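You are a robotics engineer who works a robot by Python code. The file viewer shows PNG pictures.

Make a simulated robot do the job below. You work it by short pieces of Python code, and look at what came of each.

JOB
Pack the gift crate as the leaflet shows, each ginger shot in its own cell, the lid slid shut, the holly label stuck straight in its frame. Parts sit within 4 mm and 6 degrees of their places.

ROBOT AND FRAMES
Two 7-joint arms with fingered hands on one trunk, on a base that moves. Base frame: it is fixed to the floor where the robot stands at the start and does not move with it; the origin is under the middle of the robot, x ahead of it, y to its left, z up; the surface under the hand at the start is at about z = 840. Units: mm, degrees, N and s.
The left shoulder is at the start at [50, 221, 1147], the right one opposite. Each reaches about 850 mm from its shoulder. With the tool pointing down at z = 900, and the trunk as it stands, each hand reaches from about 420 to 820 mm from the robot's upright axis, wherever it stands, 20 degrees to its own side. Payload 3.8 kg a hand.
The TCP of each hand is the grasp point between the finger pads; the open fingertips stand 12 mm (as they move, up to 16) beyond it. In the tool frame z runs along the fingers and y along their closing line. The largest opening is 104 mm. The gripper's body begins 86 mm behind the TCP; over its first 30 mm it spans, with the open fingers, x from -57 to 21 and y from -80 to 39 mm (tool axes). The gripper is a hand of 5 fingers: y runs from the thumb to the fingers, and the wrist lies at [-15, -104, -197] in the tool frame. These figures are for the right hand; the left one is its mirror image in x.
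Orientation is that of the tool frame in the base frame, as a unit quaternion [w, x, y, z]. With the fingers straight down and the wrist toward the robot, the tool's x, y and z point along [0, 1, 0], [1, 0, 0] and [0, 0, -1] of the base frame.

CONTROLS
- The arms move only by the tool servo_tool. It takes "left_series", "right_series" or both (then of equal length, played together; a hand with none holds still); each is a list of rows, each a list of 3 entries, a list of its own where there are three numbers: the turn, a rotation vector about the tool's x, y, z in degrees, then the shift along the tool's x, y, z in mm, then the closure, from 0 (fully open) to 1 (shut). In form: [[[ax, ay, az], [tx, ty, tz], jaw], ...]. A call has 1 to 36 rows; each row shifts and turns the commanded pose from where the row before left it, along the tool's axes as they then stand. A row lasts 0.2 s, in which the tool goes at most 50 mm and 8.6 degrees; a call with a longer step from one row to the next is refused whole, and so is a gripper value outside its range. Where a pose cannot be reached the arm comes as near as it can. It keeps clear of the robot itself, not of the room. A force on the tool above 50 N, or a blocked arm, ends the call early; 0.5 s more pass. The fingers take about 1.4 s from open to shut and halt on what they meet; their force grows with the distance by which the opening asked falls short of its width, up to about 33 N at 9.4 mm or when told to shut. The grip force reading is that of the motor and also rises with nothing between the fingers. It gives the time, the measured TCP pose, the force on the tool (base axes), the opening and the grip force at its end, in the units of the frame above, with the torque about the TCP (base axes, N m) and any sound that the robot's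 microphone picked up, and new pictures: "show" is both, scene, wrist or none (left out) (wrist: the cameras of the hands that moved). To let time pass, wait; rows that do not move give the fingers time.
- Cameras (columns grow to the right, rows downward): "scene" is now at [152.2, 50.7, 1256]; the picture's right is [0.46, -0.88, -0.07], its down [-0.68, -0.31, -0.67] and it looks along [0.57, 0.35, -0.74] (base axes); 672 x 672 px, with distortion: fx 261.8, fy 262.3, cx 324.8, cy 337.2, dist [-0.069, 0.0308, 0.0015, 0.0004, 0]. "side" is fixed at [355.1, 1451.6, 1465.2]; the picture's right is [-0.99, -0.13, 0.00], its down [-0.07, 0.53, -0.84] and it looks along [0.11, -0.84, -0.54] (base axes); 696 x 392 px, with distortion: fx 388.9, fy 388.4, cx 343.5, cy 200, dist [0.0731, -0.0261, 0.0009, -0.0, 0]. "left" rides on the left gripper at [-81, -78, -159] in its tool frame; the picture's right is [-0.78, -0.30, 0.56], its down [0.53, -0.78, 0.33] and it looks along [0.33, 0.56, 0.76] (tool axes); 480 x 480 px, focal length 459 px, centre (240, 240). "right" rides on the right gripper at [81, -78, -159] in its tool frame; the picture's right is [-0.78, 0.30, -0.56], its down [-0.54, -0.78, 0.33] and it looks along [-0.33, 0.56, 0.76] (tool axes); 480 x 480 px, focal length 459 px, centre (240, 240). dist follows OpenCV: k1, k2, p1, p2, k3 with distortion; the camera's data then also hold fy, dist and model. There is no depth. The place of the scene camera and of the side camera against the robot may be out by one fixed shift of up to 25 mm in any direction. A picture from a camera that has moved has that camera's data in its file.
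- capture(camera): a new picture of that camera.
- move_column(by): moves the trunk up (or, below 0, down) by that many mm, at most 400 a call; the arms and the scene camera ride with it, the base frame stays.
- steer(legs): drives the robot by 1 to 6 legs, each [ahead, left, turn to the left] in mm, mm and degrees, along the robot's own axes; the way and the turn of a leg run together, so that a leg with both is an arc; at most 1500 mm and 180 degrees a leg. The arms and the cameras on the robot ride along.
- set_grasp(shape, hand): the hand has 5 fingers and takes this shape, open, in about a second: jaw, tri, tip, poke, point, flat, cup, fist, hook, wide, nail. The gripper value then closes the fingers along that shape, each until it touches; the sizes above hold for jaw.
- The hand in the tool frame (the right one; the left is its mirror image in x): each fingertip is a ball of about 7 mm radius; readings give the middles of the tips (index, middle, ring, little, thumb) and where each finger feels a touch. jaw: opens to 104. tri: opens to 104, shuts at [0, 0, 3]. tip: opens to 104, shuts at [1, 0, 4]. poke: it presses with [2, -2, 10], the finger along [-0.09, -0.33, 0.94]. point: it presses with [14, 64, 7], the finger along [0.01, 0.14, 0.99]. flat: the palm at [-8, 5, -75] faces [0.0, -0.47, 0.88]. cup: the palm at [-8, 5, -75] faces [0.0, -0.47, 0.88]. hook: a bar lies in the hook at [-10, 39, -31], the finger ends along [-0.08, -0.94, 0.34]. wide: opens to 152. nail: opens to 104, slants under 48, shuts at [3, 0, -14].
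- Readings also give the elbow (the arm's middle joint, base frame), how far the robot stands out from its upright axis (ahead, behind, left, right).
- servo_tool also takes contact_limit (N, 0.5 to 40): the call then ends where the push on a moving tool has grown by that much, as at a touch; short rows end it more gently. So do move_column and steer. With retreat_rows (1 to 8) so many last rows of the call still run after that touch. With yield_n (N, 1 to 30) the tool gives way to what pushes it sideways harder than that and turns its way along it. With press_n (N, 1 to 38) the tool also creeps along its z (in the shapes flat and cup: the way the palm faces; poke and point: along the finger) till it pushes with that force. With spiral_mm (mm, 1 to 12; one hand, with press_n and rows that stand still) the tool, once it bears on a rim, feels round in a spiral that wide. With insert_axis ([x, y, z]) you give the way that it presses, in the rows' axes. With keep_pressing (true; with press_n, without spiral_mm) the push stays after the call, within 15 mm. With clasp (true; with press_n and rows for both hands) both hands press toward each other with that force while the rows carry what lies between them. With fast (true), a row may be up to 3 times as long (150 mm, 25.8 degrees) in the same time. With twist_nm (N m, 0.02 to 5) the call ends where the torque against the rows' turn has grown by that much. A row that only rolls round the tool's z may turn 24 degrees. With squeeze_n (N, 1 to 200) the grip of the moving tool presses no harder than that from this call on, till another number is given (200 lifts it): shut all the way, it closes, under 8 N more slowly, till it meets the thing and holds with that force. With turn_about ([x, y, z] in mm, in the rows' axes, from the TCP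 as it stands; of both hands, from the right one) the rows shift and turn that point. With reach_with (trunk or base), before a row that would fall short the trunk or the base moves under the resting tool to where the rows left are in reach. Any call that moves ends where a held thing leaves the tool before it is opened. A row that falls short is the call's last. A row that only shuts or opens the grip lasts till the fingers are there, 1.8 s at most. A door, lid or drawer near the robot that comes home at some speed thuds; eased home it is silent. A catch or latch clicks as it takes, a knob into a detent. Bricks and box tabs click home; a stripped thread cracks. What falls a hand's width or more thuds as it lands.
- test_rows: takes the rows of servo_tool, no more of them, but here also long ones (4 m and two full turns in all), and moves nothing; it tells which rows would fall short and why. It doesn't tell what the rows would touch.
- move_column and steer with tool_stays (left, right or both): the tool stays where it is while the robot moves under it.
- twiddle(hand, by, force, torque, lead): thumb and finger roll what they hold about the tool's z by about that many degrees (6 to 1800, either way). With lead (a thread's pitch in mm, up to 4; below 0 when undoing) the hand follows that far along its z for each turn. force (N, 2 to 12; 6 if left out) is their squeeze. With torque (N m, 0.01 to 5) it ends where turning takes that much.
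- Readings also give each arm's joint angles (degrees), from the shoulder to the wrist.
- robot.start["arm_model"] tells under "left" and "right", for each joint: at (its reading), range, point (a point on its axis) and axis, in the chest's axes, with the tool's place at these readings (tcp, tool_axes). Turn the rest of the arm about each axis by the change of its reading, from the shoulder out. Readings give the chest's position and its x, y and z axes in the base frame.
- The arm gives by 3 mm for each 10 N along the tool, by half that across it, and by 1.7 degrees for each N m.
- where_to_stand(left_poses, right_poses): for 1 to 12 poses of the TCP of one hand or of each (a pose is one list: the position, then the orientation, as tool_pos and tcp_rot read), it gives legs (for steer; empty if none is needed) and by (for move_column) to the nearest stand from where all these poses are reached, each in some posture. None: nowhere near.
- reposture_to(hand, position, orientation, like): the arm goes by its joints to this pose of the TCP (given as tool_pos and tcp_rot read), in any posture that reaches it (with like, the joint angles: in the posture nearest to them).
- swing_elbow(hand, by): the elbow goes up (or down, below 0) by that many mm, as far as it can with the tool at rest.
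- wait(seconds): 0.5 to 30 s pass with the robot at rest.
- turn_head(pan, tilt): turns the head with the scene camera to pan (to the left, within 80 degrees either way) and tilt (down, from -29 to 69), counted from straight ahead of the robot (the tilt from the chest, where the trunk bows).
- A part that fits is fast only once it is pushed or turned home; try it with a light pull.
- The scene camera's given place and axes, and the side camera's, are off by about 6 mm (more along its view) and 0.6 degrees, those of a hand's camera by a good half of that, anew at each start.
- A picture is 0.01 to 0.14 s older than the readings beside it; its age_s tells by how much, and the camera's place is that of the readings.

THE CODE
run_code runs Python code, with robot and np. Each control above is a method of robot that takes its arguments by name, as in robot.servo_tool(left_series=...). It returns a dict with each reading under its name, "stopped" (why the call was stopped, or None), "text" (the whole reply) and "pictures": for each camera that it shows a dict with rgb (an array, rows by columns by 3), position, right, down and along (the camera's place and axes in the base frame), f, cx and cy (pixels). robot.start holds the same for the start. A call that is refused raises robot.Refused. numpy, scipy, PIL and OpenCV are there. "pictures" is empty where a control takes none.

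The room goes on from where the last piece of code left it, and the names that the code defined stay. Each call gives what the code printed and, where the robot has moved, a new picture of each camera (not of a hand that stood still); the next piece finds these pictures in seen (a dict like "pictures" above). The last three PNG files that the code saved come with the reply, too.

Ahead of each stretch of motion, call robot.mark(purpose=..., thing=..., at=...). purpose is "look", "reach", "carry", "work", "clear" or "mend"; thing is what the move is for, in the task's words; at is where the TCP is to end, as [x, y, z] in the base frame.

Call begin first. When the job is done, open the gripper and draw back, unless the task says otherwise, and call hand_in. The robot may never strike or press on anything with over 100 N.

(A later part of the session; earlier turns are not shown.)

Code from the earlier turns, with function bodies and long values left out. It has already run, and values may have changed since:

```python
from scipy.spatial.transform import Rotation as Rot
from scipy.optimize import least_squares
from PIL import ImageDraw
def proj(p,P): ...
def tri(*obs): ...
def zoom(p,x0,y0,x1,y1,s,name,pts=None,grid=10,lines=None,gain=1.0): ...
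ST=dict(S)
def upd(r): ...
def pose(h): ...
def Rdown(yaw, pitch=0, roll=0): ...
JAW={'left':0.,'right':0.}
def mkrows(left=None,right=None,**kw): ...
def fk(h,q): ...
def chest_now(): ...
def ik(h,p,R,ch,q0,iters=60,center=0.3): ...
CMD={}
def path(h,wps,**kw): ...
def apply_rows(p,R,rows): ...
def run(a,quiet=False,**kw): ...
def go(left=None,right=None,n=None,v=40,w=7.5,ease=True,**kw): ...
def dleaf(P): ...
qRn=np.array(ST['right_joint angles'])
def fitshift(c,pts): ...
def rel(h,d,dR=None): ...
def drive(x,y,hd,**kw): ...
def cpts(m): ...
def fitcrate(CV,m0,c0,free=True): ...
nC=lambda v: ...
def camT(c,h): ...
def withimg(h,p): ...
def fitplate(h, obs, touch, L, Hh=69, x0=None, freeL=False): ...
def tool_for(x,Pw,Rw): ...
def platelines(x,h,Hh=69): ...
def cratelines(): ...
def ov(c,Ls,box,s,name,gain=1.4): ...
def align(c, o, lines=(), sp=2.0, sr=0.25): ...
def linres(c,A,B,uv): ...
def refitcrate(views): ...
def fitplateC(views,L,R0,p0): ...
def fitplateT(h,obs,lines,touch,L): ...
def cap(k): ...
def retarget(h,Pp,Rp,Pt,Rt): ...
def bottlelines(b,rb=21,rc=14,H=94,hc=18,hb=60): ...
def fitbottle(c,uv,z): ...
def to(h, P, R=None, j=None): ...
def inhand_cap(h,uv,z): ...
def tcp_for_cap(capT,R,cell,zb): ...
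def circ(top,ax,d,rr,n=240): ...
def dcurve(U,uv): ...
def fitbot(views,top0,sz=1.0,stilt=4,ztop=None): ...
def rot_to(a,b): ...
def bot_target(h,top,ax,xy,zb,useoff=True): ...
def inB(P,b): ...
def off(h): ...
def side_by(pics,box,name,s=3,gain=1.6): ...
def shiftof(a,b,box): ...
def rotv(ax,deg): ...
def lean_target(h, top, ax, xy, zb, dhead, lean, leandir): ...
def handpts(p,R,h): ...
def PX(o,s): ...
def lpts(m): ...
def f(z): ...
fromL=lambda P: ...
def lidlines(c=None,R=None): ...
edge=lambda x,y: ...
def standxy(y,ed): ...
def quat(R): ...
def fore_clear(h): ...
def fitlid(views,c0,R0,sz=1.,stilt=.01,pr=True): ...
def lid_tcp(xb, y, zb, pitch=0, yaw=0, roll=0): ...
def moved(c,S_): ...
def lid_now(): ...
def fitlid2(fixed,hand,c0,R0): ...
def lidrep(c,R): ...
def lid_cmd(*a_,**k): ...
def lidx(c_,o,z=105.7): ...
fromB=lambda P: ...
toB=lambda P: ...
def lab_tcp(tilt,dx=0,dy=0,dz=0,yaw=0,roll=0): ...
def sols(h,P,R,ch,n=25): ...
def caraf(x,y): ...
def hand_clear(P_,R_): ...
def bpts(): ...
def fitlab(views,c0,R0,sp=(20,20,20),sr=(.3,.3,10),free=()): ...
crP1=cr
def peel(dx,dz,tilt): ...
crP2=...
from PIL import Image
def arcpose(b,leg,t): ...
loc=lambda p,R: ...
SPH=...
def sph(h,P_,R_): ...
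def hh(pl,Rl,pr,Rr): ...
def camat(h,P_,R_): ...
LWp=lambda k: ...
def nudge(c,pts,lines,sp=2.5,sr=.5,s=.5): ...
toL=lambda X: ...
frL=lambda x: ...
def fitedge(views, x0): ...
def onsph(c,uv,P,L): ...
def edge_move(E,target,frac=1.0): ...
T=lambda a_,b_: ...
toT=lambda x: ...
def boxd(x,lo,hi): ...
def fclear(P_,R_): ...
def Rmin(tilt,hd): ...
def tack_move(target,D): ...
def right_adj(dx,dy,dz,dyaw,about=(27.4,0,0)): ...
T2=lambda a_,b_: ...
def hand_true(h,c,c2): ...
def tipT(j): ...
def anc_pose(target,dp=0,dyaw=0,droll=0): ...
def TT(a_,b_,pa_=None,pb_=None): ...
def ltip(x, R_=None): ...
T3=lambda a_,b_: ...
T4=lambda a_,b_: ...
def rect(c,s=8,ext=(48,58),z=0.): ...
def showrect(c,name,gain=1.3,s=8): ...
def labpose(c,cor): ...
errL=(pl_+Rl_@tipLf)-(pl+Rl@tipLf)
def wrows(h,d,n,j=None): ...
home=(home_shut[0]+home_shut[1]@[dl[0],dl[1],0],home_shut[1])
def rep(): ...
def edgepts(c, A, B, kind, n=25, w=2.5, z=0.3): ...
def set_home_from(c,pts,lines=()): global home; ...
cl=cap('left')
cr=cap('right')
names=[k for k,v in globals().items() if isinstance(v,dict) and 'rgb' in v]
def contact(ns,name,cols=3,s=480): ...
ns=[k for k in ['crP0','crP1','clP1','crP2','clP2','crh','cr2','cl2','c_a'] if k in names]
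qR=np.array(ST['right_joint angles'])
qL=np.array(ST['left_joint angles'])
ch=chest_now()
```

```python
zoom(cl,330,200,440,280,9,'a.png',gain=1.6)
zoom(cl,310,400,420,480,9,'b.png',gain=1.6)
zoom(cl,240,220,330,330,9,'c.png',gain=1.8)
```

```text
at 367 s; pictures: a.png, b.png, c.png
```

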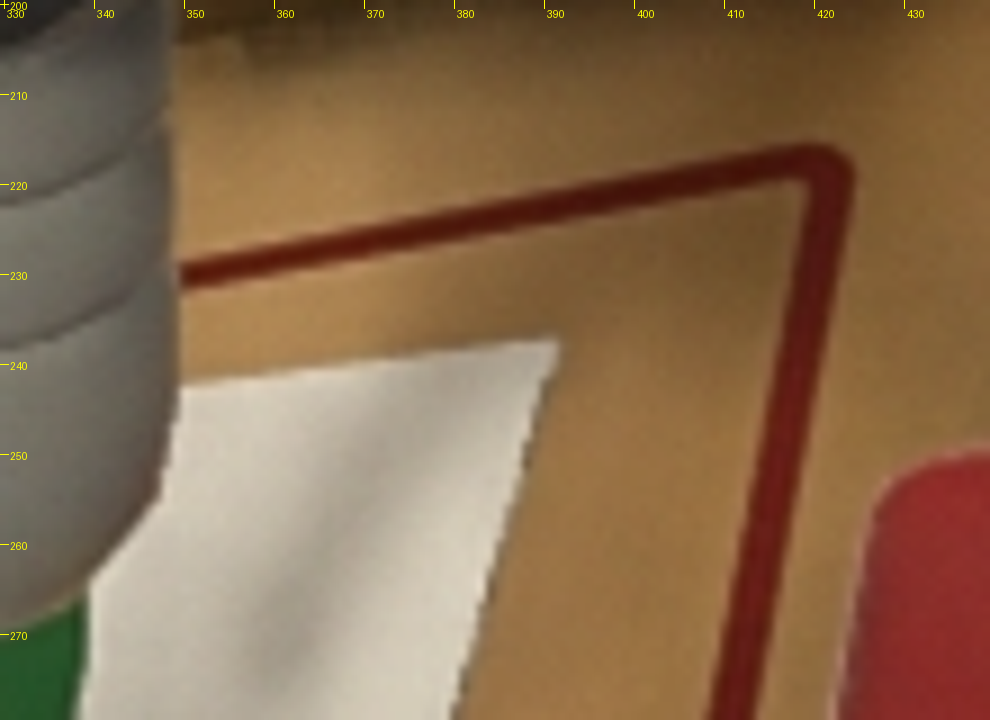

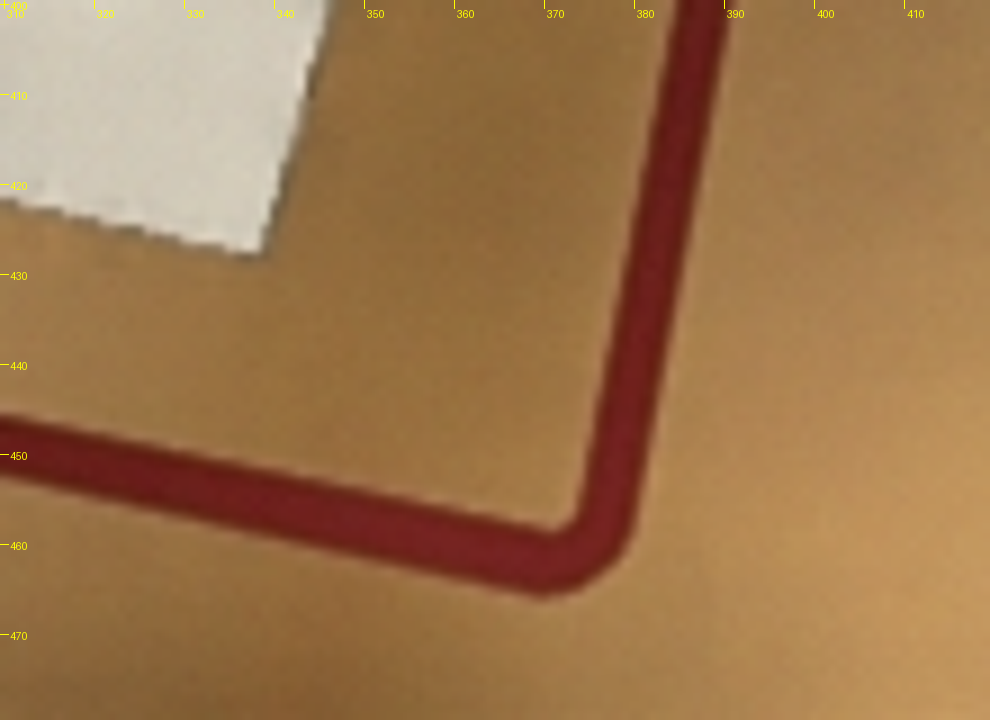

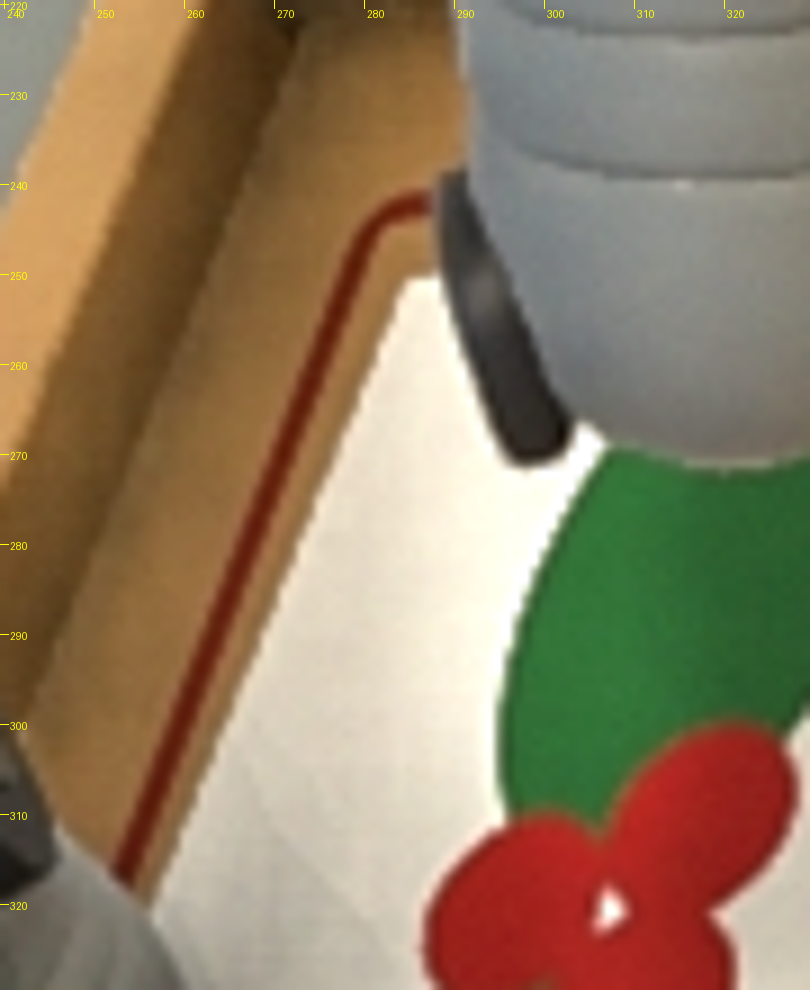

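```python
oL={'fFR':(422.3,216.8),'fFL':(375.7,463.7),'fBR':(281.3,242.8)}; lL=[('fFL','fBL',(310,448.8)),('fFL','fBL',(216,427.3)),('fBL','fBR',(253.2,316.5))]
oR={'fFR':(116.3,235.3),'fFL':(215.7,348.8),'fBL':(97.3,421.3)}; lR=[('fFR','fBR',(1,305.8)),('fBL','fBR',(1,355.3))]
cc_,RR_=fitlid([(cl,oL,lL,.5),(cr,oR,lR,.5)],home[0],home[1],sz=.5); home=(cc_,RR_); print(home[0],np.degrees(np.arctan2(RR_[1,0],RR_[0,0])))
cl2=nudge(cl,oL,lL,4,1); cr2=nudge(cr,oR,lR,4,1)
for nm,ul,ur in (('FR',(391.6,237.0),(104.5,262.4)),('FL',(338.6,427.9),(185.6,357)),('berry',(307.2,320.5),(97.3,345))):
    X=tri([(cl2,*ul),(cr2,*ur)]) if False else None
    f=lambda X:np.r_[proj(cl2,[X])[0]-ul,proj(cr2,[X])[0]-ur]
    o=least_squares(f,frL([0,0,0])); print(nm,toL(o.x).round(2),o.fun.round(2))
labpose(cl2,{'FR':(391.6,237.0),'FL':(338.6,427.9),'BR':(284.3,250.3)}); labpose(cr2,{'FR':(104.5,262.4),'FL':(185.6,357)})
for h,c,c2 in (('left',cl,cl2),('right',cr,cr2)): print(h,(hand_true(h,c,c2)[0]-pose(h)[0]).round(2), toL(c2['position']).round())
```

```text
lid fit [2.96, -0.12, 1.67, -0.0, 0.0, 0.54] res [ 4.59  0.56  3.47  0.06  0.58 -0.38 -0.22  0.83 -0.2  -0.52  0.   -2.4   2.88 -0.04  2.7  -0.21  4.51  3.34 -0.05  0.05]
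[470.68 -11.16 954.05] 13.15895166322115
nudge [-1.63 -1.92  0.66 -0.42 -0.33  0.55] res [ 0.49  0.26 -0.17 -0.35 -0.5  -0.3  -0.12  0.5  -0.27]
nudge [-0.85 -0.75 -0.05 -0.29 -0.23 -0.13] res [ 0.64 -0.6  -1.51  1.01  1.66 -0.71 -0.47  0.98]
FR [-24.94 -37.82   0.34] [ 0.03 -0.   -0.02  0.03]
FL [-21.9   37.96   0.79] [ 0.19  0.01 -0.15  0.28]
berry [ 4.1  -1.08  0.53] [ 0.09  0.01 -0.04  0.09]
{'FR': [-24.9, -37.9], 'FL': [-21.5, 37.8], 'BR': [31.6, -40.2]} -> centre [ 5.03 -1.16] yaw -2.45 res 0.19
{'FR': [-25.0, -37.8], 'FL': [-21.9, 38.4]} -> centre [ 4.8  -0.83] yaw -2.29 res 0.13
left [-1.01 -0.    0.94] [-111.   73.  128.]
right [ 0.14 -0.26  0.38] [ -76. -144.  158.]
at 367 s; pictures: none, as the robot has not moved
```

```python
HY=np.degrees(np.arctan2(home[1][1,0],home[1][0,0]))
qN=np.array([36,26,-47,107,20,-62,29.])
for yr,pit in ((13,10),(20,10),(13,40)):
  Rn=Rdown(yr,pit); Pn=frL([-12,-18,12])
  q,e,m,pts=ik('right',Pn,Rn,ch,qN); print('R',yr,pit,q.round(),round(e,1),round(m),pts[3].round())
  for yl,pl_ in ((-45,22),(-60,22),(-75,22),(-75,35),(-90,22)):
    Rl=Rdown(yl,pl_); Pl=ltip([22,47.5,0],Rl)
    q,e,m,pts=ik('left',Pl,Rl,ch,qL); A,a=sph('left',Pl,Rl)
    c=camat('left',Pl,Rl)
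    print('   L',yl,pl_,q.round(),round(e,1),round(m),'hh',hh(Pl,Rl,Pn,Rn).round(),'leaf',(dleaf(A)-a).min().round(),'arm',(dleaf(np.linspace(pts[3],pts[5],10))-40).min().round(),'px',proj(c,[frL([-24,-18,0]),frL([33,0,0])]).round().tolist())
```

```text
R 13 10 [ 46.  20. -56. 102.  10. -80.  54.] 0.0 35 [ 212. -365. 1058.]
   L -45 22 [ 38.  33. -37.  92.  71. -48. -29.] 0.0 52 hh 9.0 leaf 17.0 arm 90.0 px [[389.0, 222.0], [269.0, 273.0]]
   L -60 22 [ 43.  28. -35.  79.  86. -60. -52.] 0.0 51 hh 9.0 leaf 11.0 arm 52.0 px [[354.0, 212.0], [247.0, 282.0]]
   L -75 22 [ 51.  23. -36.  64.  96. -73. -70.] 0.0 42 hh 11.0 leaf -4.0 arm 13.0 px [[318.0, 213.0], [227.0, 297.0]]
   L -75 35 [ 45.  19. -24.  59. 100. -76. -80.] 0.0 39 hh 23.0 leaf -15.0 arm -9.0 px [[336.0, 235.0], [241.0, 312.0]]
   L -90 22 [ 63.  16. -42.  41. 102. -87. -88.] 0.0 28 hh 16.0 leaf -31.0 arm -26.0 px [[284.0, 221.0], [209.0, 315.0]]
R 20 10 [ 47.  23. -56. 103.  15. -75.  48.] 0.0 40 [ 213. -380. 1064.]
   L -45 22 [ 38.  33. -37.  92.  71. -48. -29.] 0.0 52 hh 6.0 leaf 17.0 arm 90.0 px [[389.0, 222.0], [269.0, 273.0]]
   L -60 22 [ 43.  28. -35.  79.  86. -60. -52.] 0.0 51 hh 4.0 leaf 11.0 arm 52.0 px [[354.0, 212.0], [247.0, 282.0]]
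   L -75 22 [ 51.  23. -36.  64.  96. -73. -70.] 0.0 42 hh 7.0 leaf -4.0 arm 13.0 px [[318.0, 213.0], [227.0, 297.0]]
   L -75 35 [ 45.  19. -24.  59. 100. -76. -80.] 0.0 39 hh 18.0 leaf -15.0 arm -9.0 px [[336.0, 235.0], [241.0, 312.0]]
   L -90 22 [ 63.  16. -42.  41. 102. -87. -88.] 0.0 28 hh 12.0 leaf -31.0 arm -26.0 px [[284.0, 221.0], [209.0, 315.0]]
R 13 40 [ 20.  18. -49. 108. -36. -56.  61.] 0.0 36 [ 112. -369.  987.]
   L -45 22 [ 38.  33. -37.  92.  71. -48. -29.] 0.0 52 hh 21.0 leaf 17.0 arm 90.0 px [[389.0, 222.0], [269.0, 273.0]]
   L -60 22 [ 43.  28. -35.  79.  86. -60. -52.] 0.0 51 hh 16.0 leaf 11.0 arm 52.0 px [[354.0, 212.0], [247.0, 282.0]]
   L -75 22 [ 51.  23. -36.  64.  96. -73. -70.] 0.0 42 hh 14.0 leaf -4.0 arm 13.0 px [[318.0, 213.0], [227.0, 297.0]]
   L -75 35 [ 45.  19. -24.  59. 100. -76. -80.] 0.0 39 hh 23.0 leaf -15.0 arm -9.0 px [[336.0, 235.0], [241.0, 312.0]]
   L -90 22 [ 63.  16. -42.  41. 102. -87. -88.] 0.0 28 hh 14.0 leaf -31.0 arm -26.0 px [[284.0, 221.0], [209.0, 315.0]]
at 367 s; pictures: none, as the robot has not moved
```

```python
RL=Rdown(-48,27); PLh=ltip([24,47.5,5],RL)-errL*0
Rn=Rdown(HY,10); Ph=frL([-14,-20,48])
qH,e,m,_=ik('right',Ph,Rn,ch,qN); print(qH.round(),e)
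def hhp(pl,Rl,pr,Rr):
    A,a=sph('left',pl,Rl);B,b=sph('right',pr,Rr); D=np.linalg.norm(A[:,None]-B[None],axis=2)-a[:,None]-b[None]; i=np.unravel_index(D.argmin(),D.shape); return round(D.min()),SPH[i[0]][0],SPH[i[1]][0]
print(hhp(PLh,RL,frL([-12,-18,12]),Rn))
p0,R0=pose('right'); W=[(p0+home[1]@[-9,-3,6],R0,.6)]
def crate_clear(P,R):
    A,a=sph('right',P,R); X=np.array([toL(x) for x in A])
    d=np.linalg.norm(np.maximum(np.abs(X-[-10,0,-50])-[68,72,67],0),axis=1)-a
    return d.min().round()
for s,off in ((.06,(-6,-22,40)),(.25,(-10,-50,60)),(.5,(-10,-55,60)),(.75,(-4,-30,35)),(1,(0,0,0))):
    q=qR+(qH-qR)*s; P,R,pts,_=fk('right',q); R=ch[1]@R
    P=p0+(Ph-p0)*s+off
    if s==1: R=Rn
    W.append((P,R,.6 if s<1 else .6))
rows=mkrows(left=[(pose('left')[0]+[0,2,7],pose('left')[1],0),(PLh+[0,-8,4],RL,0),(PLh,RL,0)],right=W)
print(len(rows['right_series']))
PR_=apply_rows(*pose('right'),rows['right_series']); PL_=apply_rows(*pose('left'),rows['left_series'])
q=qR.copy()
for (P,R),(Pl,Rl) in zip(PR_,PL_):
    q,e,m,pts=ik('right',P,R,ch,q,center=.05); print(P.round(),q.round(),round(e,1),hhp(Pl,Rl,P,R)[0],crate_clear(P,R))
print(robot.test_rows(**rows)['text'])
```

```text
[ 53.  23. -59. 105.  16. -84.  56.] 1.623347776148772e-13
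(14, (10, 42, -30), (10, 42, -30))
28
[ 424.  -24. 1001.] [  73.   35.  -76.  104.   78.  -73. -137.] 0.0 46 3.0
[ 426.  -34. 1019.] [  77.   36.  -78.  105.   80.  -73. -130.] 0.0 47 21.0
[ 428.  -41. 1027.] [  79.   37.  -79.  106.   80.  -73. -124.] 0.0 49 29.0
[ 428.  -48. 1033.] [  81.   38.  -80.  108.   80.  -72. -116.] 0.0 47 35.0
[ 429.  -54. 1038.] [  82.   39.  -80.  109.   79.  -72. -109.] 0.0 45 41.0
[ 430.  -60. 1042.] [  83.   39.  -81.  110.   78.  -72. -101.] 0.0 43 45.0
[ 431.  -65. 1045.] [ 84.  39. -81. 110.  77. -73. -93.] 0.0 41 48.0
[ 432.  -68. 1047.] [ 84.  38. -81. 110.  75. -73. -84.] 0.0 39 50.0
[ 433.  -70. 1048.] [ 84.  38. -81. 110.  73. -73. -76.] 0.0 41 51.0
[ 435.  -72. 1049.] [ 84.  38. -81. 111.  71. -72. -67.] 0.0 45 53.0
[ 437.  -74. 1050.] [ 84.  37. -81. 110.  69. -73. -58.] 0.0 47 54.0
[ 439.  -75. 1051.] [ 84.  37. -81. 110.  67. -73. -49.] 0.0 42 55.0
[ 442.  -76. 1051.] [ 85.  36. -82. 109.  65. -74. -40.] 0.0 40 56.0
[ 444.  -76. 1051.] [ 85.  35. -82. 109.  63. -74. -32.] 0.0 38 57.0
[ 447.  -74. 1050.] [ 84.  35. -82. 108.  61. -74. -23.] 0.0 33 57.0
[ 450.  -71. 1047.] [ 84.  35. -81. 108.  58. -73. -14.] 0.0 31 55.0
[ 453.  -67. 1043.] [ 83.  34. -81. 107.  55. -73.  -5.] 0.0 32 52.0
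[ 456.  -62. 1038.] [ 82.  33. -81. 106.  52. -74.   3.] 0.0 26 49.0
[ 459.  -58. 1034.] [ 81.  32. -81. 105.  49. -74.  12.] 0.0 18 46.0
[ 462.  -54. 1030.] [ 80.  31. -81. 104.  47. -75.  20.] 0.0 14 43.0
[ 465.  -50. 1026.] [ 79.  31. -81. 104.  44. -74.  27.] 0.0 14 41.0
[ 467.  -47. 1022.] [ 78.  31. -80. 104.  41. -74.  35.] 0.0 16 38.0
[ 469.  -43. 1019.] [ 76.  31. -80. 104.  38. -75.  42.] 0.0 17 35.0
[ 472.  -40. 1015.] [ 75.  30. -79. 104.  35. -75.  48.] 0.0 17 30.0
[ 474.  -37. 1011.] [ 73.  30. -79. 104.  32. -75.  54.] 0.0 17 26.0
[ 475.  -33. 1007.] [ 72.  29. -78. 104.  30. -76.  60.] 0.0 18 22.0
[ 477.  -31. 1004.] [ 70.  29. -78. 104.  28. -77.  65.] 0.0 19 18.0
[ 478.  -28. 1001.] [ 69.  28. -77. 103.  25. -78.  70.] 0.0 20 14.0
every row is in reach
left fingertips at the last pose, as now bent (base frame): [[490.0, 44.0, 967.0], [483.0, 70.0, 1010.0], [491.0, 85.0, 1016.0], [497.0, 96.0, 1021.0], [474.0, 57.0, 1004.0]]
right fingertips at the last pose, as now bent (base frame): [[504.0, -18.0, 1003.0], [510.0, -34.0, 1004.0], [513.0, -50.0, 1007.0], [516.0, -65.0, 1020.0], [453.0, -36.0, 993.0]]
at 367 s; pictures: scene, side
```

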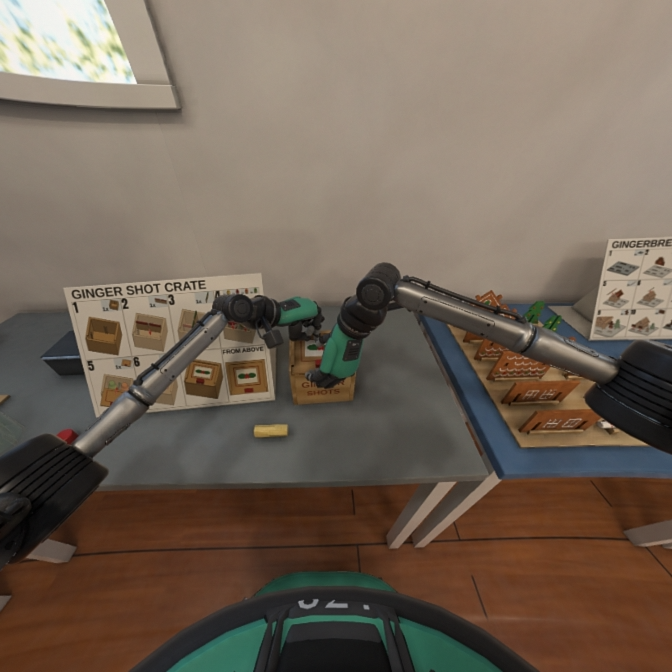

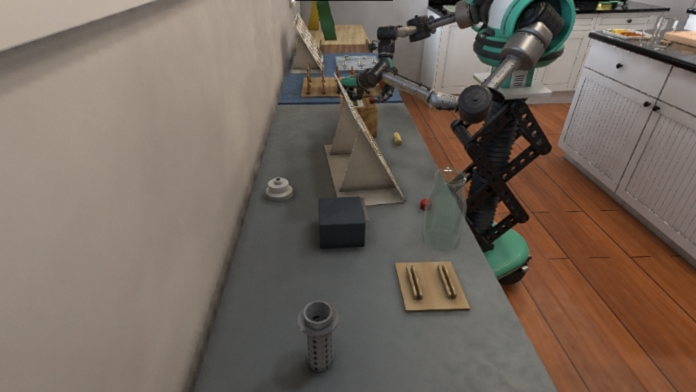

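```python
robot.mark(purpose='mend',thing='holly label',at=[float(x) for x in frL([-14,-20,30])])
p0,R0=CMD.get('right',pose('right'))
back=home[1]@[-11,-2,2]
W2=[(p0+back+[0,-6,18],R0,.6)]+[(P+[-4,0,0] if i<3 else P,R,j) for i,(P,R,j) in enumerate(W[1:-1])]+[(frL([-14,-24,62]),Rn,.6)]
rr=path('right',W2,start=(p0+back,R0))
rr=[[[0,0,0],[float(x) for x in R0.T@back],.6]]+rr
ll=path('left',[(pose('left')[0]+[0,2,7],pose('left')[1],0),(PLh+[0,-8,4],RL,0),(PLh,RL,0)],n=len(rr))
print(len(rr),len(ll))
r=run({'left_series':ll,'right_series':rr})
if r['stopped'] is None:
    r=upd(robot.set_grasp(shape='nail',hand='right')); JAW['right']=0; print(r['right_fingertips'],r['right_width'])
    go(right=[(frL([-14,-20,30]),Rn,.70)],n=5); print(ST['right_fingertips'],ST['right_width'])
cl=cap('left'); cr=cap('right')
zoom(cl,200,100,480,380,3.5,'a.png',gain=1.6,grid=20); zoom(cr,100,200,380,480,3.5,'b.png',gain=1.6,grid=20)
```

```text
30 30
t 373.8 stopped None base [-58.1, -102.9, 8.7] chest [-74.4, -103.2, 1255.1]
left [492.8, 44.0, 967.9] yaw -47.9 z [0.304, -0.34, -0.89] F [0.3, 0.1, -0.1] w 0.0 g 0.1 q [35.1, 31.6, -32.8, 90.2, 78.3, -47.1, -39.1] el [67.0, 281.7, 1047.8]
right [480.7, -33.8, 1014.8] yaw 12.8 z [0.19, 0.044, -0.981] F [-0.3, 0.1, -0.8] w 42.4 g 0.2 q [49.3, 20.1, -52.8, 104.6, 12.7, -84.8, 51.2] el [222.6, -362.2, 1071.6]
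   left joints allow a turn about the tool's z of [140.0, -160.0]
   right joints allow a turn about the tool's z of [70.0, -170.0]
[[1.2, 57.7, 2.8], [-9.0, -4.1, -41.7], [-25.7, -7.4, -51.7], [-36.4, -9.3, -56.4], [-0.4, -59.0, 1.8]] 102.9
t 376.2 stopped None base [-58.1, -102.9, 8.7] chest [-74.3, -103.2, 1255.1]
right [472.1, -28.9, 985.0] yaw 13.0 z [0.169, 0.039, -0.985] F [0.8, -0.6, -0.1] w 37.5 g 0.1 q [46.4, 20.1, -54.3, 104.0, 10.9, -83.0, 52.4] el [214.1, -362.9, 1061.0]
   right joints allow a turn about the tool's z of [60.0, -170.0]
[[2.0, 25.0, -14.2], [-8.9, -4.3, -47.0], [-25.4, -7.2, -54.8], [-36.2, -9.2, -61.8], [1.5, -25.5, -14.6]] 37.5
at 376 s; pictures: scene, right, left, side, a.png, b.png
```

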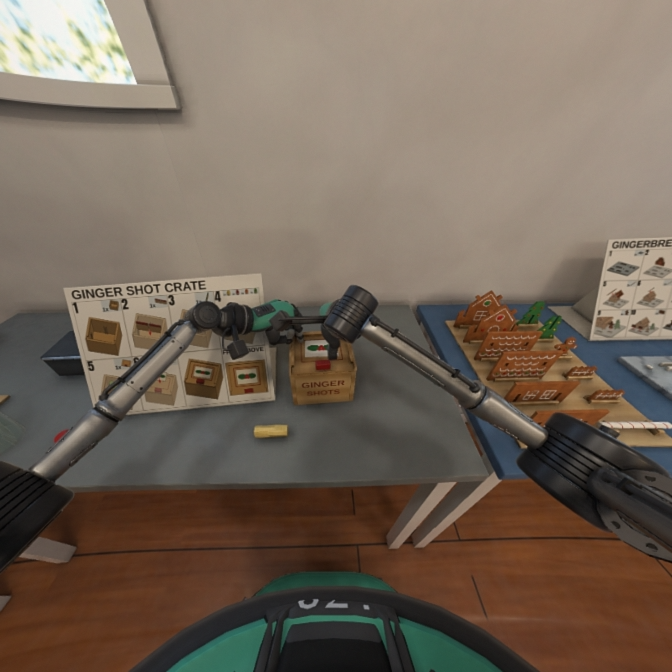

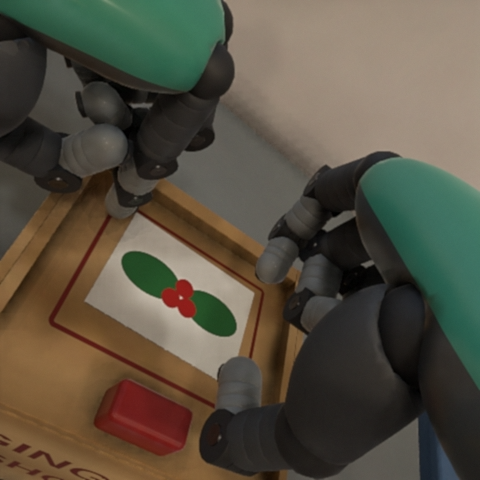

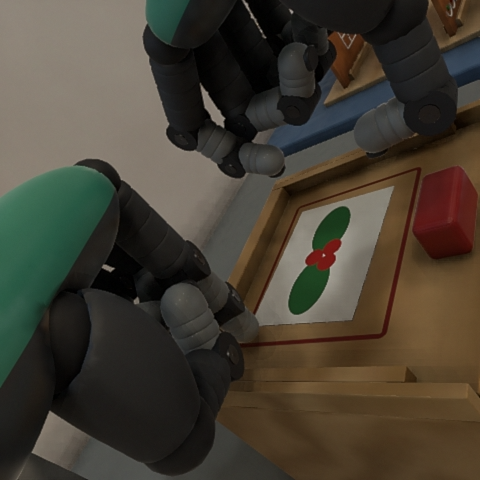

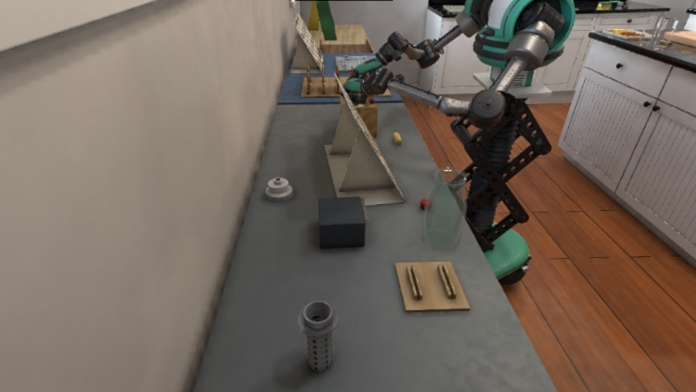

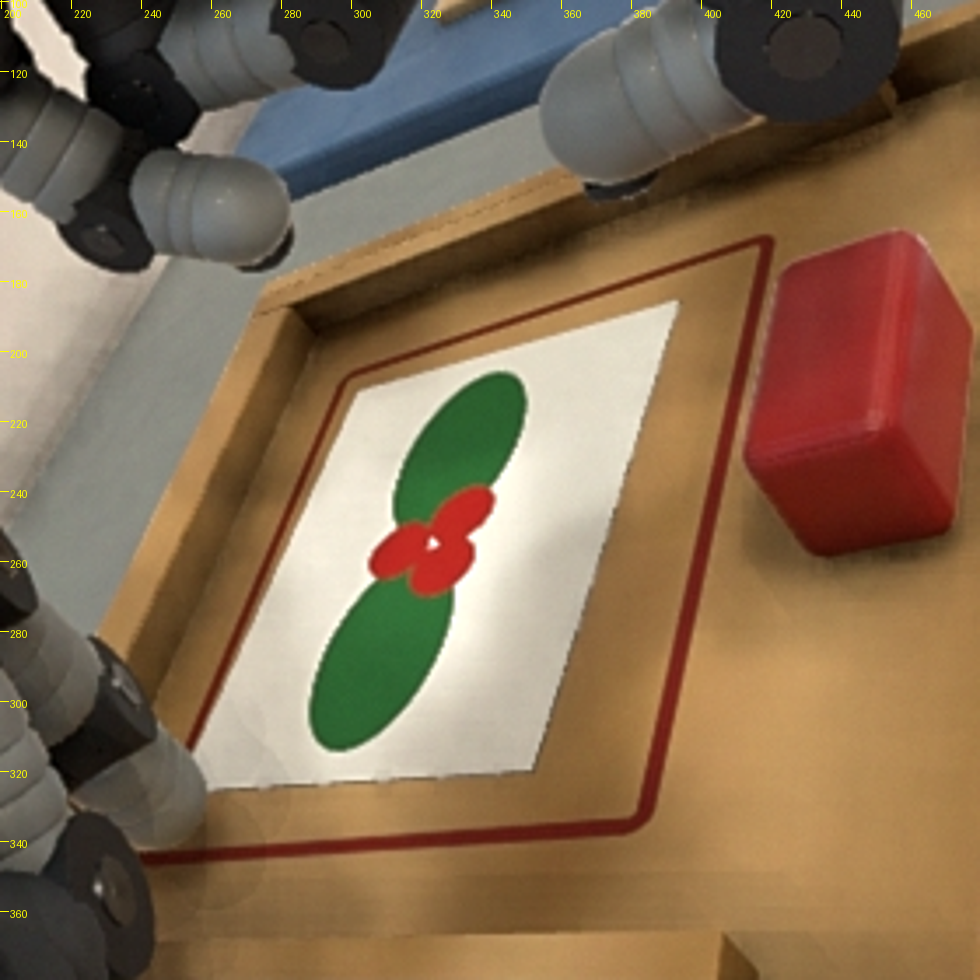

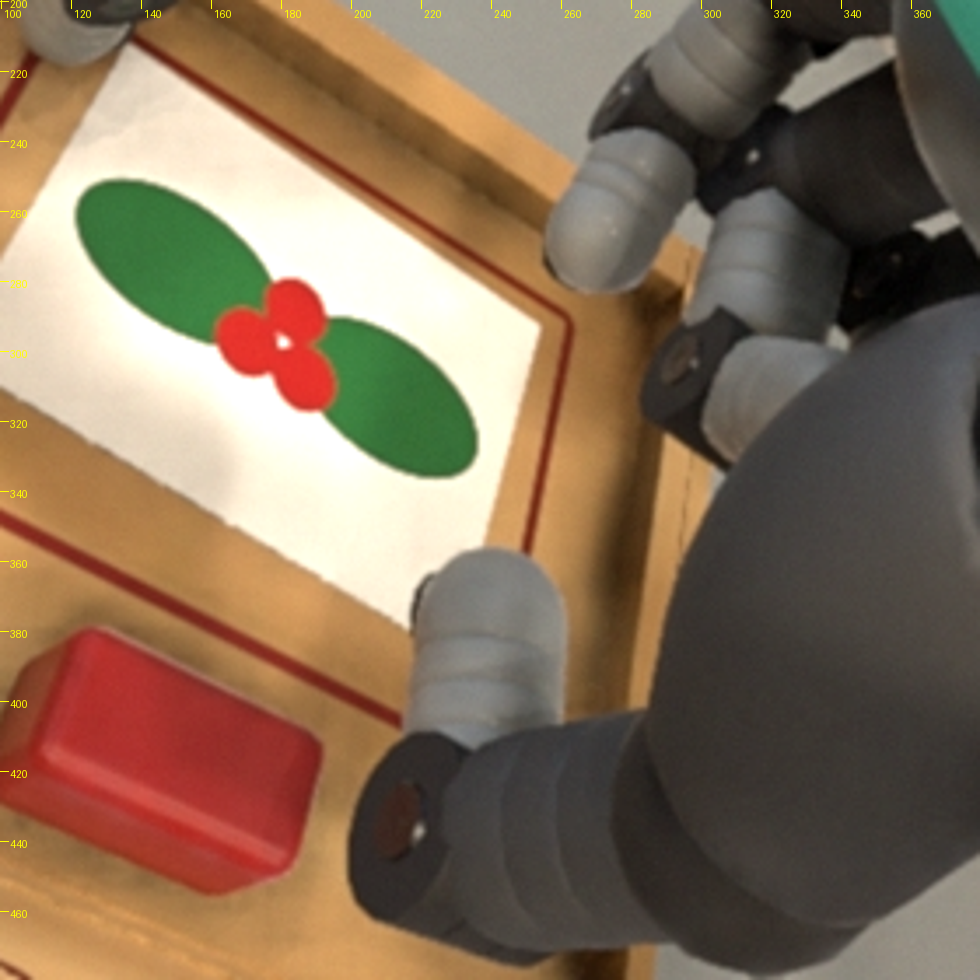

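```python
zoom(cl,340,80,470,180,8,'a.png',gain=1.9); zoom(cl,170,110,300,200,8,'b.png',gain=1.9); zoom(cr,190,340,290,480,7,'c.png',gain=1.9)
```

```text
at 376 s; pictures: a.png, b.png, c.png
```

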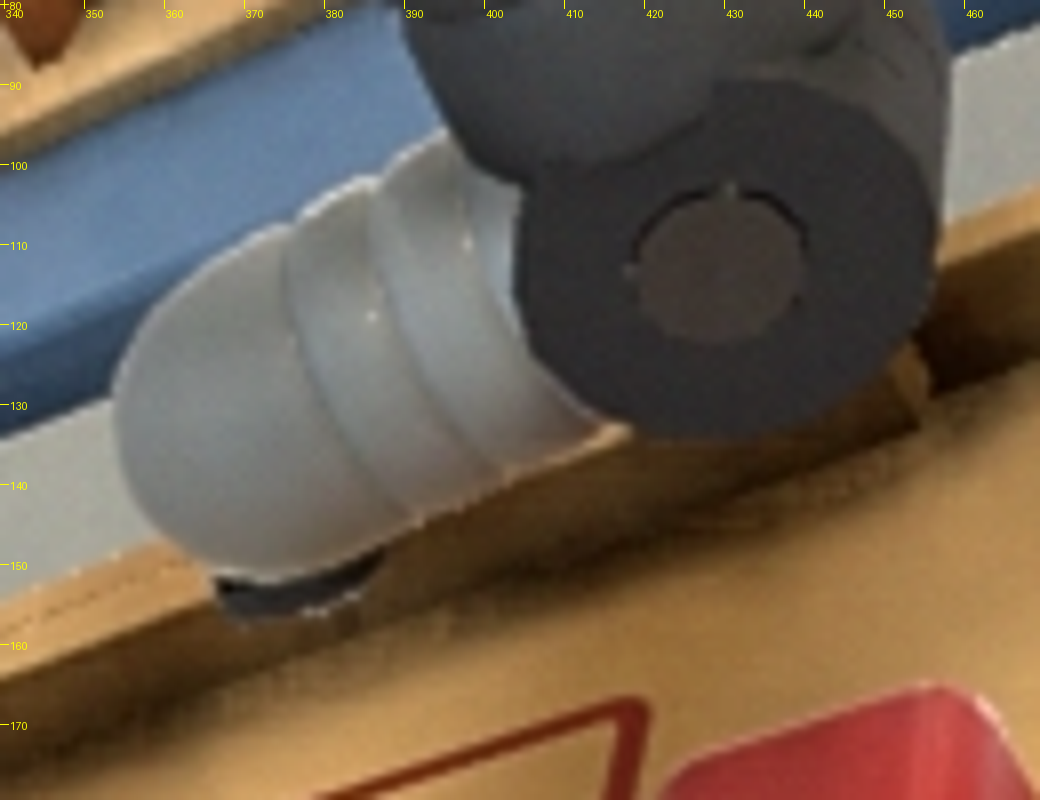

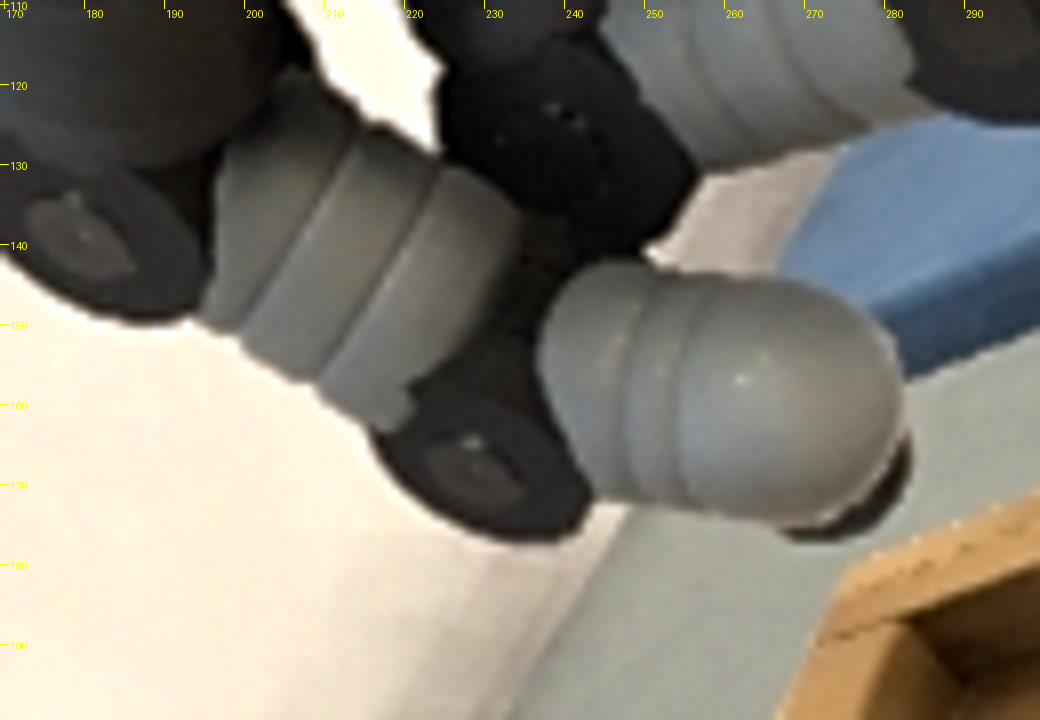

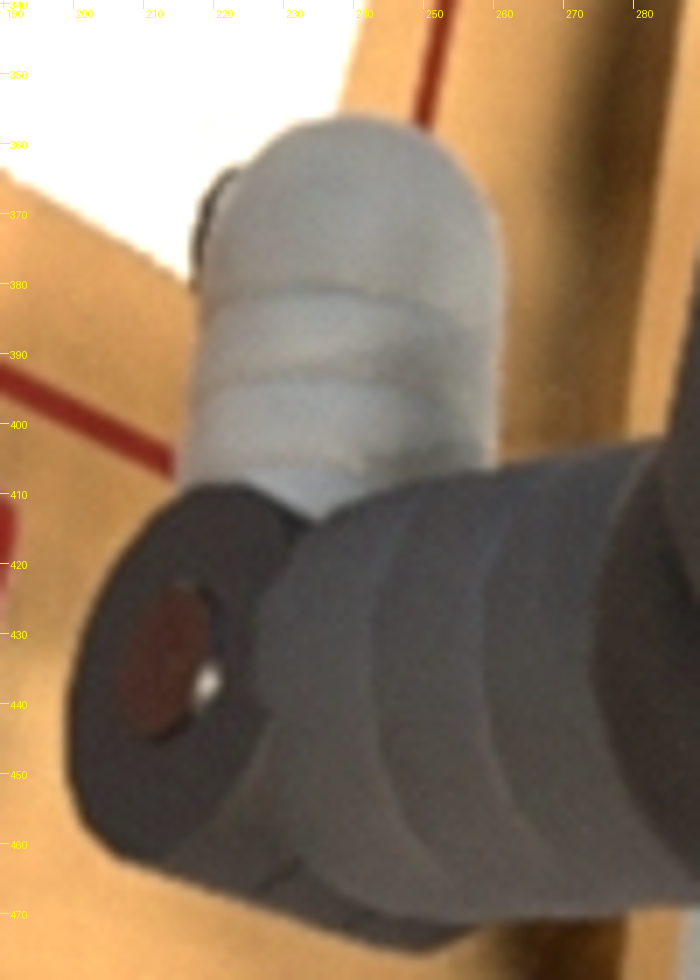

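```python
oL={'fFR':(419.3,167.6),'fFL':(384.0,335.0),'fBR':(298.5,207.0)}; lL=[('fFL','fBL',(242,345)),('fBL','fBR',(254.5,311))]
oR={'fFL':(50.5,322),'fBR':(263,290.7)}; lR=[('fFL','fFR',(100.5,347.5)),('fFL','fFR',(213,405.3)),('fFR','fBR',(250.5,356)),('fBL','fBR',(140,212.3)),('fFL','fBL',(104,226.5))]
cl2=nudge(cl,oL,lL,4,1); cr2=nudge(cr,oR,lR,4,1)
def tri2(c1,u1,c2,u2):
    o=least_squares(lambda X:np.r_[proj(c1,[X])[0]-u1,proj(c2,[X])[0]-u2],frL([0,0,0])); return o.x,o.fun
pR_,RR_=hand_true('right',cr,cr2); print('right err',(pR_-pose('right')[0]).round(2),'left err',(hand_true('left',cl,cl2)[0]-pose('left')[0]).round(2))
for nm,ul,ur in (('ball',(374.5,131),(240,377)),('hub',(429.5,113.5),(212.5,434.5)),('nail',(367,155),(221,365)),('iball',(266.5,159),(273,266)),('ihub',(228.5,167.5),(277.5,228.5))):
    X,res_=tri2(cl2,ul,cr2,ur); print(nm,toL(X).round(1),'tool',(RR_.T@(X-pR_)).round(1),res_.round(1))
for i in (0,4): print(toL(pR_+RR_@np.array(ST['right_fingertips'][i])).round(1))
```

```text
nudge [ 0.29  0.45  1.2  -0.04  0.29  0.16] res [ 0.39 -0.25 -0.21  0.1  -0.51  0.4  -0.33 -0.35]
nudge [-1.57  1.28  0.58 -0.05  0.3   0.39] res [-0.44  0.2   0.1   0.67 -0.25  0.82  0.27  0.46 -0.23]
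right err [-1.41  0.63  1.  ] left err [-0.26  0.11  0.58]
ball [-42.9 -15.8  42.6] tool [  0.6 -26.3 -15.6] [-0.1  0.  -0.   0.1]
hub [-66.   -9.   44.3] tool [  7.1 -48.7 -21.4] [ 0.8 -0.2  0.2 -0.8]
nail [-38.6 -10.1  37.2] tool [  6.3 -23.   -9.5] [ 1.4 -0.2  0.3 -1.4]
iball [  6.  -16.   50.1] tool [  0.9  23.2 -14.3] [ 0.8 -0.1  0.1 -0.8]
ihub [ 21.1 -10.6  56.3] tool [  6.4  39.1 -17.7] [ 2.4 -0.2  0.3 -2.3]
[  7.8 -14.9  50.3]
[-42.  -14.9  41.8]
at 376 s; pictures: none, as the robot has not moved
```

```python
errR=pR_-pose('right')[0]
thumb=np.array(ST['right_fingertips'][4])
def rth(x,R_): return frL(x)-R_@np.array(ST['right_fingertips'][4])-errR
Rn=Rdown(HY-2,3)
robot.mark(purpose='mend',thing='holly label',at=[float(x) for x in rth([-35,-30,8.5],Rn)])
print(hhp(PLh,RL,rth([-25,-30,8.5],Rn),Rn))
go(left=[(PLh-[0,0,3],RL,0)],right=[(rth([-36,-29,30],Rn),Rn,.70),(rth([-35.5,-30,13],Rn),Rn,.70)],n=6)
run({'left_series':[[[0,0,0],[0,0,0],0.]]*5},press_n=10,keep_pressing=True); rep()
r=run({'right_series':wrows('right',[0,0,-10],5)},contact_limit=2.5); rep(); print(ST['right_touch'],ST['right_fingertips'])
p,R=pose('right'); print('thumb',toL(p+errR+R@np.array(ST['right_fingertips'][4])).round(1))
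cl=cap('left'); cr=cap('right')
zoom(cl,280,110,480,290,5,'a.png',gain=1.8,grid=20); zoom(cr,130,240,330,460,5,'b.png',gain=1.6,grid=20)
```

```text
(25, (10, 42, -30), (13, 32, -75))
t 377.9 stopped None base [-58.1, -102.9, 8.7] chest [-74.4, -103.2, 1255.1]
left [493.5, 44.7, 967.0] yaw -47.9 z [0.304, -0.34, -0.89] F [-0.3, 0.9, 0.1] w 0.0 g 0.0 q [35.1, 31.3, -32.9, 89.8, 78.3, -46.9, -39.5] el [69.8, 280.2, 1048.2]
right [479.6, -42.0, 953.6] yaw 11.1 z [0.05, 0.013, -0.999] F [-0.2, -0.4, 0.3] w 31.7 g 0.1 q [46.3, 18.9, -52.7, 97.7, 15.6, -83.4, 50.3] el [212.8, -357.0, 1061.1]
   left joints allow a turn about the tool's z of [140.0, -160.0]
   right joints allow a turn about the tool's z of [60.0, -140.0]
t 379.3 stopped None base [-58.2, -102.9, 8.7] chest [-74.7, -104.6, 1253.9]
left [495.3, 43.5, 960.2] yaw -48.0 z [0.31, -0.343, -0.887] F [-1.5, 0.8, 8.1] w 0.0 g 0.0 q [34.6, 30.8, -32.9, 88.6, 79.0, -46.1, -41.3] el [71.0, 276.2, 1043.6]
   left_mean force [-1.13, 0.33, 5.61]
   left_still pressing with 10
   left_touch [[-3.2, 0.1, 8.2], None, None, None, None]
   right_mean force [0.31, 0.22, -0.2]
   left joints allow a turn about the tool's z of [140.0, -150.0]
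L [-1.3  1.1  8.1] [-2.2, -0.1, 3.0] [-3.2, 0.1, 8.2] [26.  47.6  6.1] R [-1.3  0.1  0.9]
t 381.1 stopped stopped in row 5 (right hand): the force on the tool changed by as much as was asked; the commanded pose now lies on the row's line, as far along as the tool got base [-58.2, -102.9, 8.7] chest [-75.1, -104.5, 1253.7]
right [477.9, -44.0, 946.9] yaw 11.1 z [0.05, 0.013, -0.999] F [0.1, -0.3, 0.0] w 31.0 g 0.1 q [46.5, 19.5, -53.7, 97.0, 15.8, -82.1, 51.0] el [216.1, -359.6, 1061.4]
   left_still pressing with 10
   left_touch [[-2.8, 2.3, 9.1], None, None, None, None]
   right_touch [None, None, None, None, [-1.1, -25.4, -7.0]]
   right joints allow a turn about the tool's z of [70.0, -130.0]
   stopped in row 5 (right hand) the force on the tool changed by as much as was asked; the commanded pose now lies on the row's line, as far along as the tool got
L [-1.6  1.1  8.9] [-2.1, 0.5, 2.3] [-2.8, 2.3, 9.1] [24.6 47.2  6.1] R [ 0.  -0.3 -0. ]
[None, None, None, None, [-1.1, -25.4, -7.0]] [[1.9, 23.2, -14.3], [-8.9, -4.3, -47.0], [-25.4, -7.2, -54.8], [-35.6, -7.7, -60.8], [1.0, -22.6, -15.5]]
thumb [-35.4 -30.9   8.2]
at 381 s; pictures: scene, right, left, side, a.png, b.png
```

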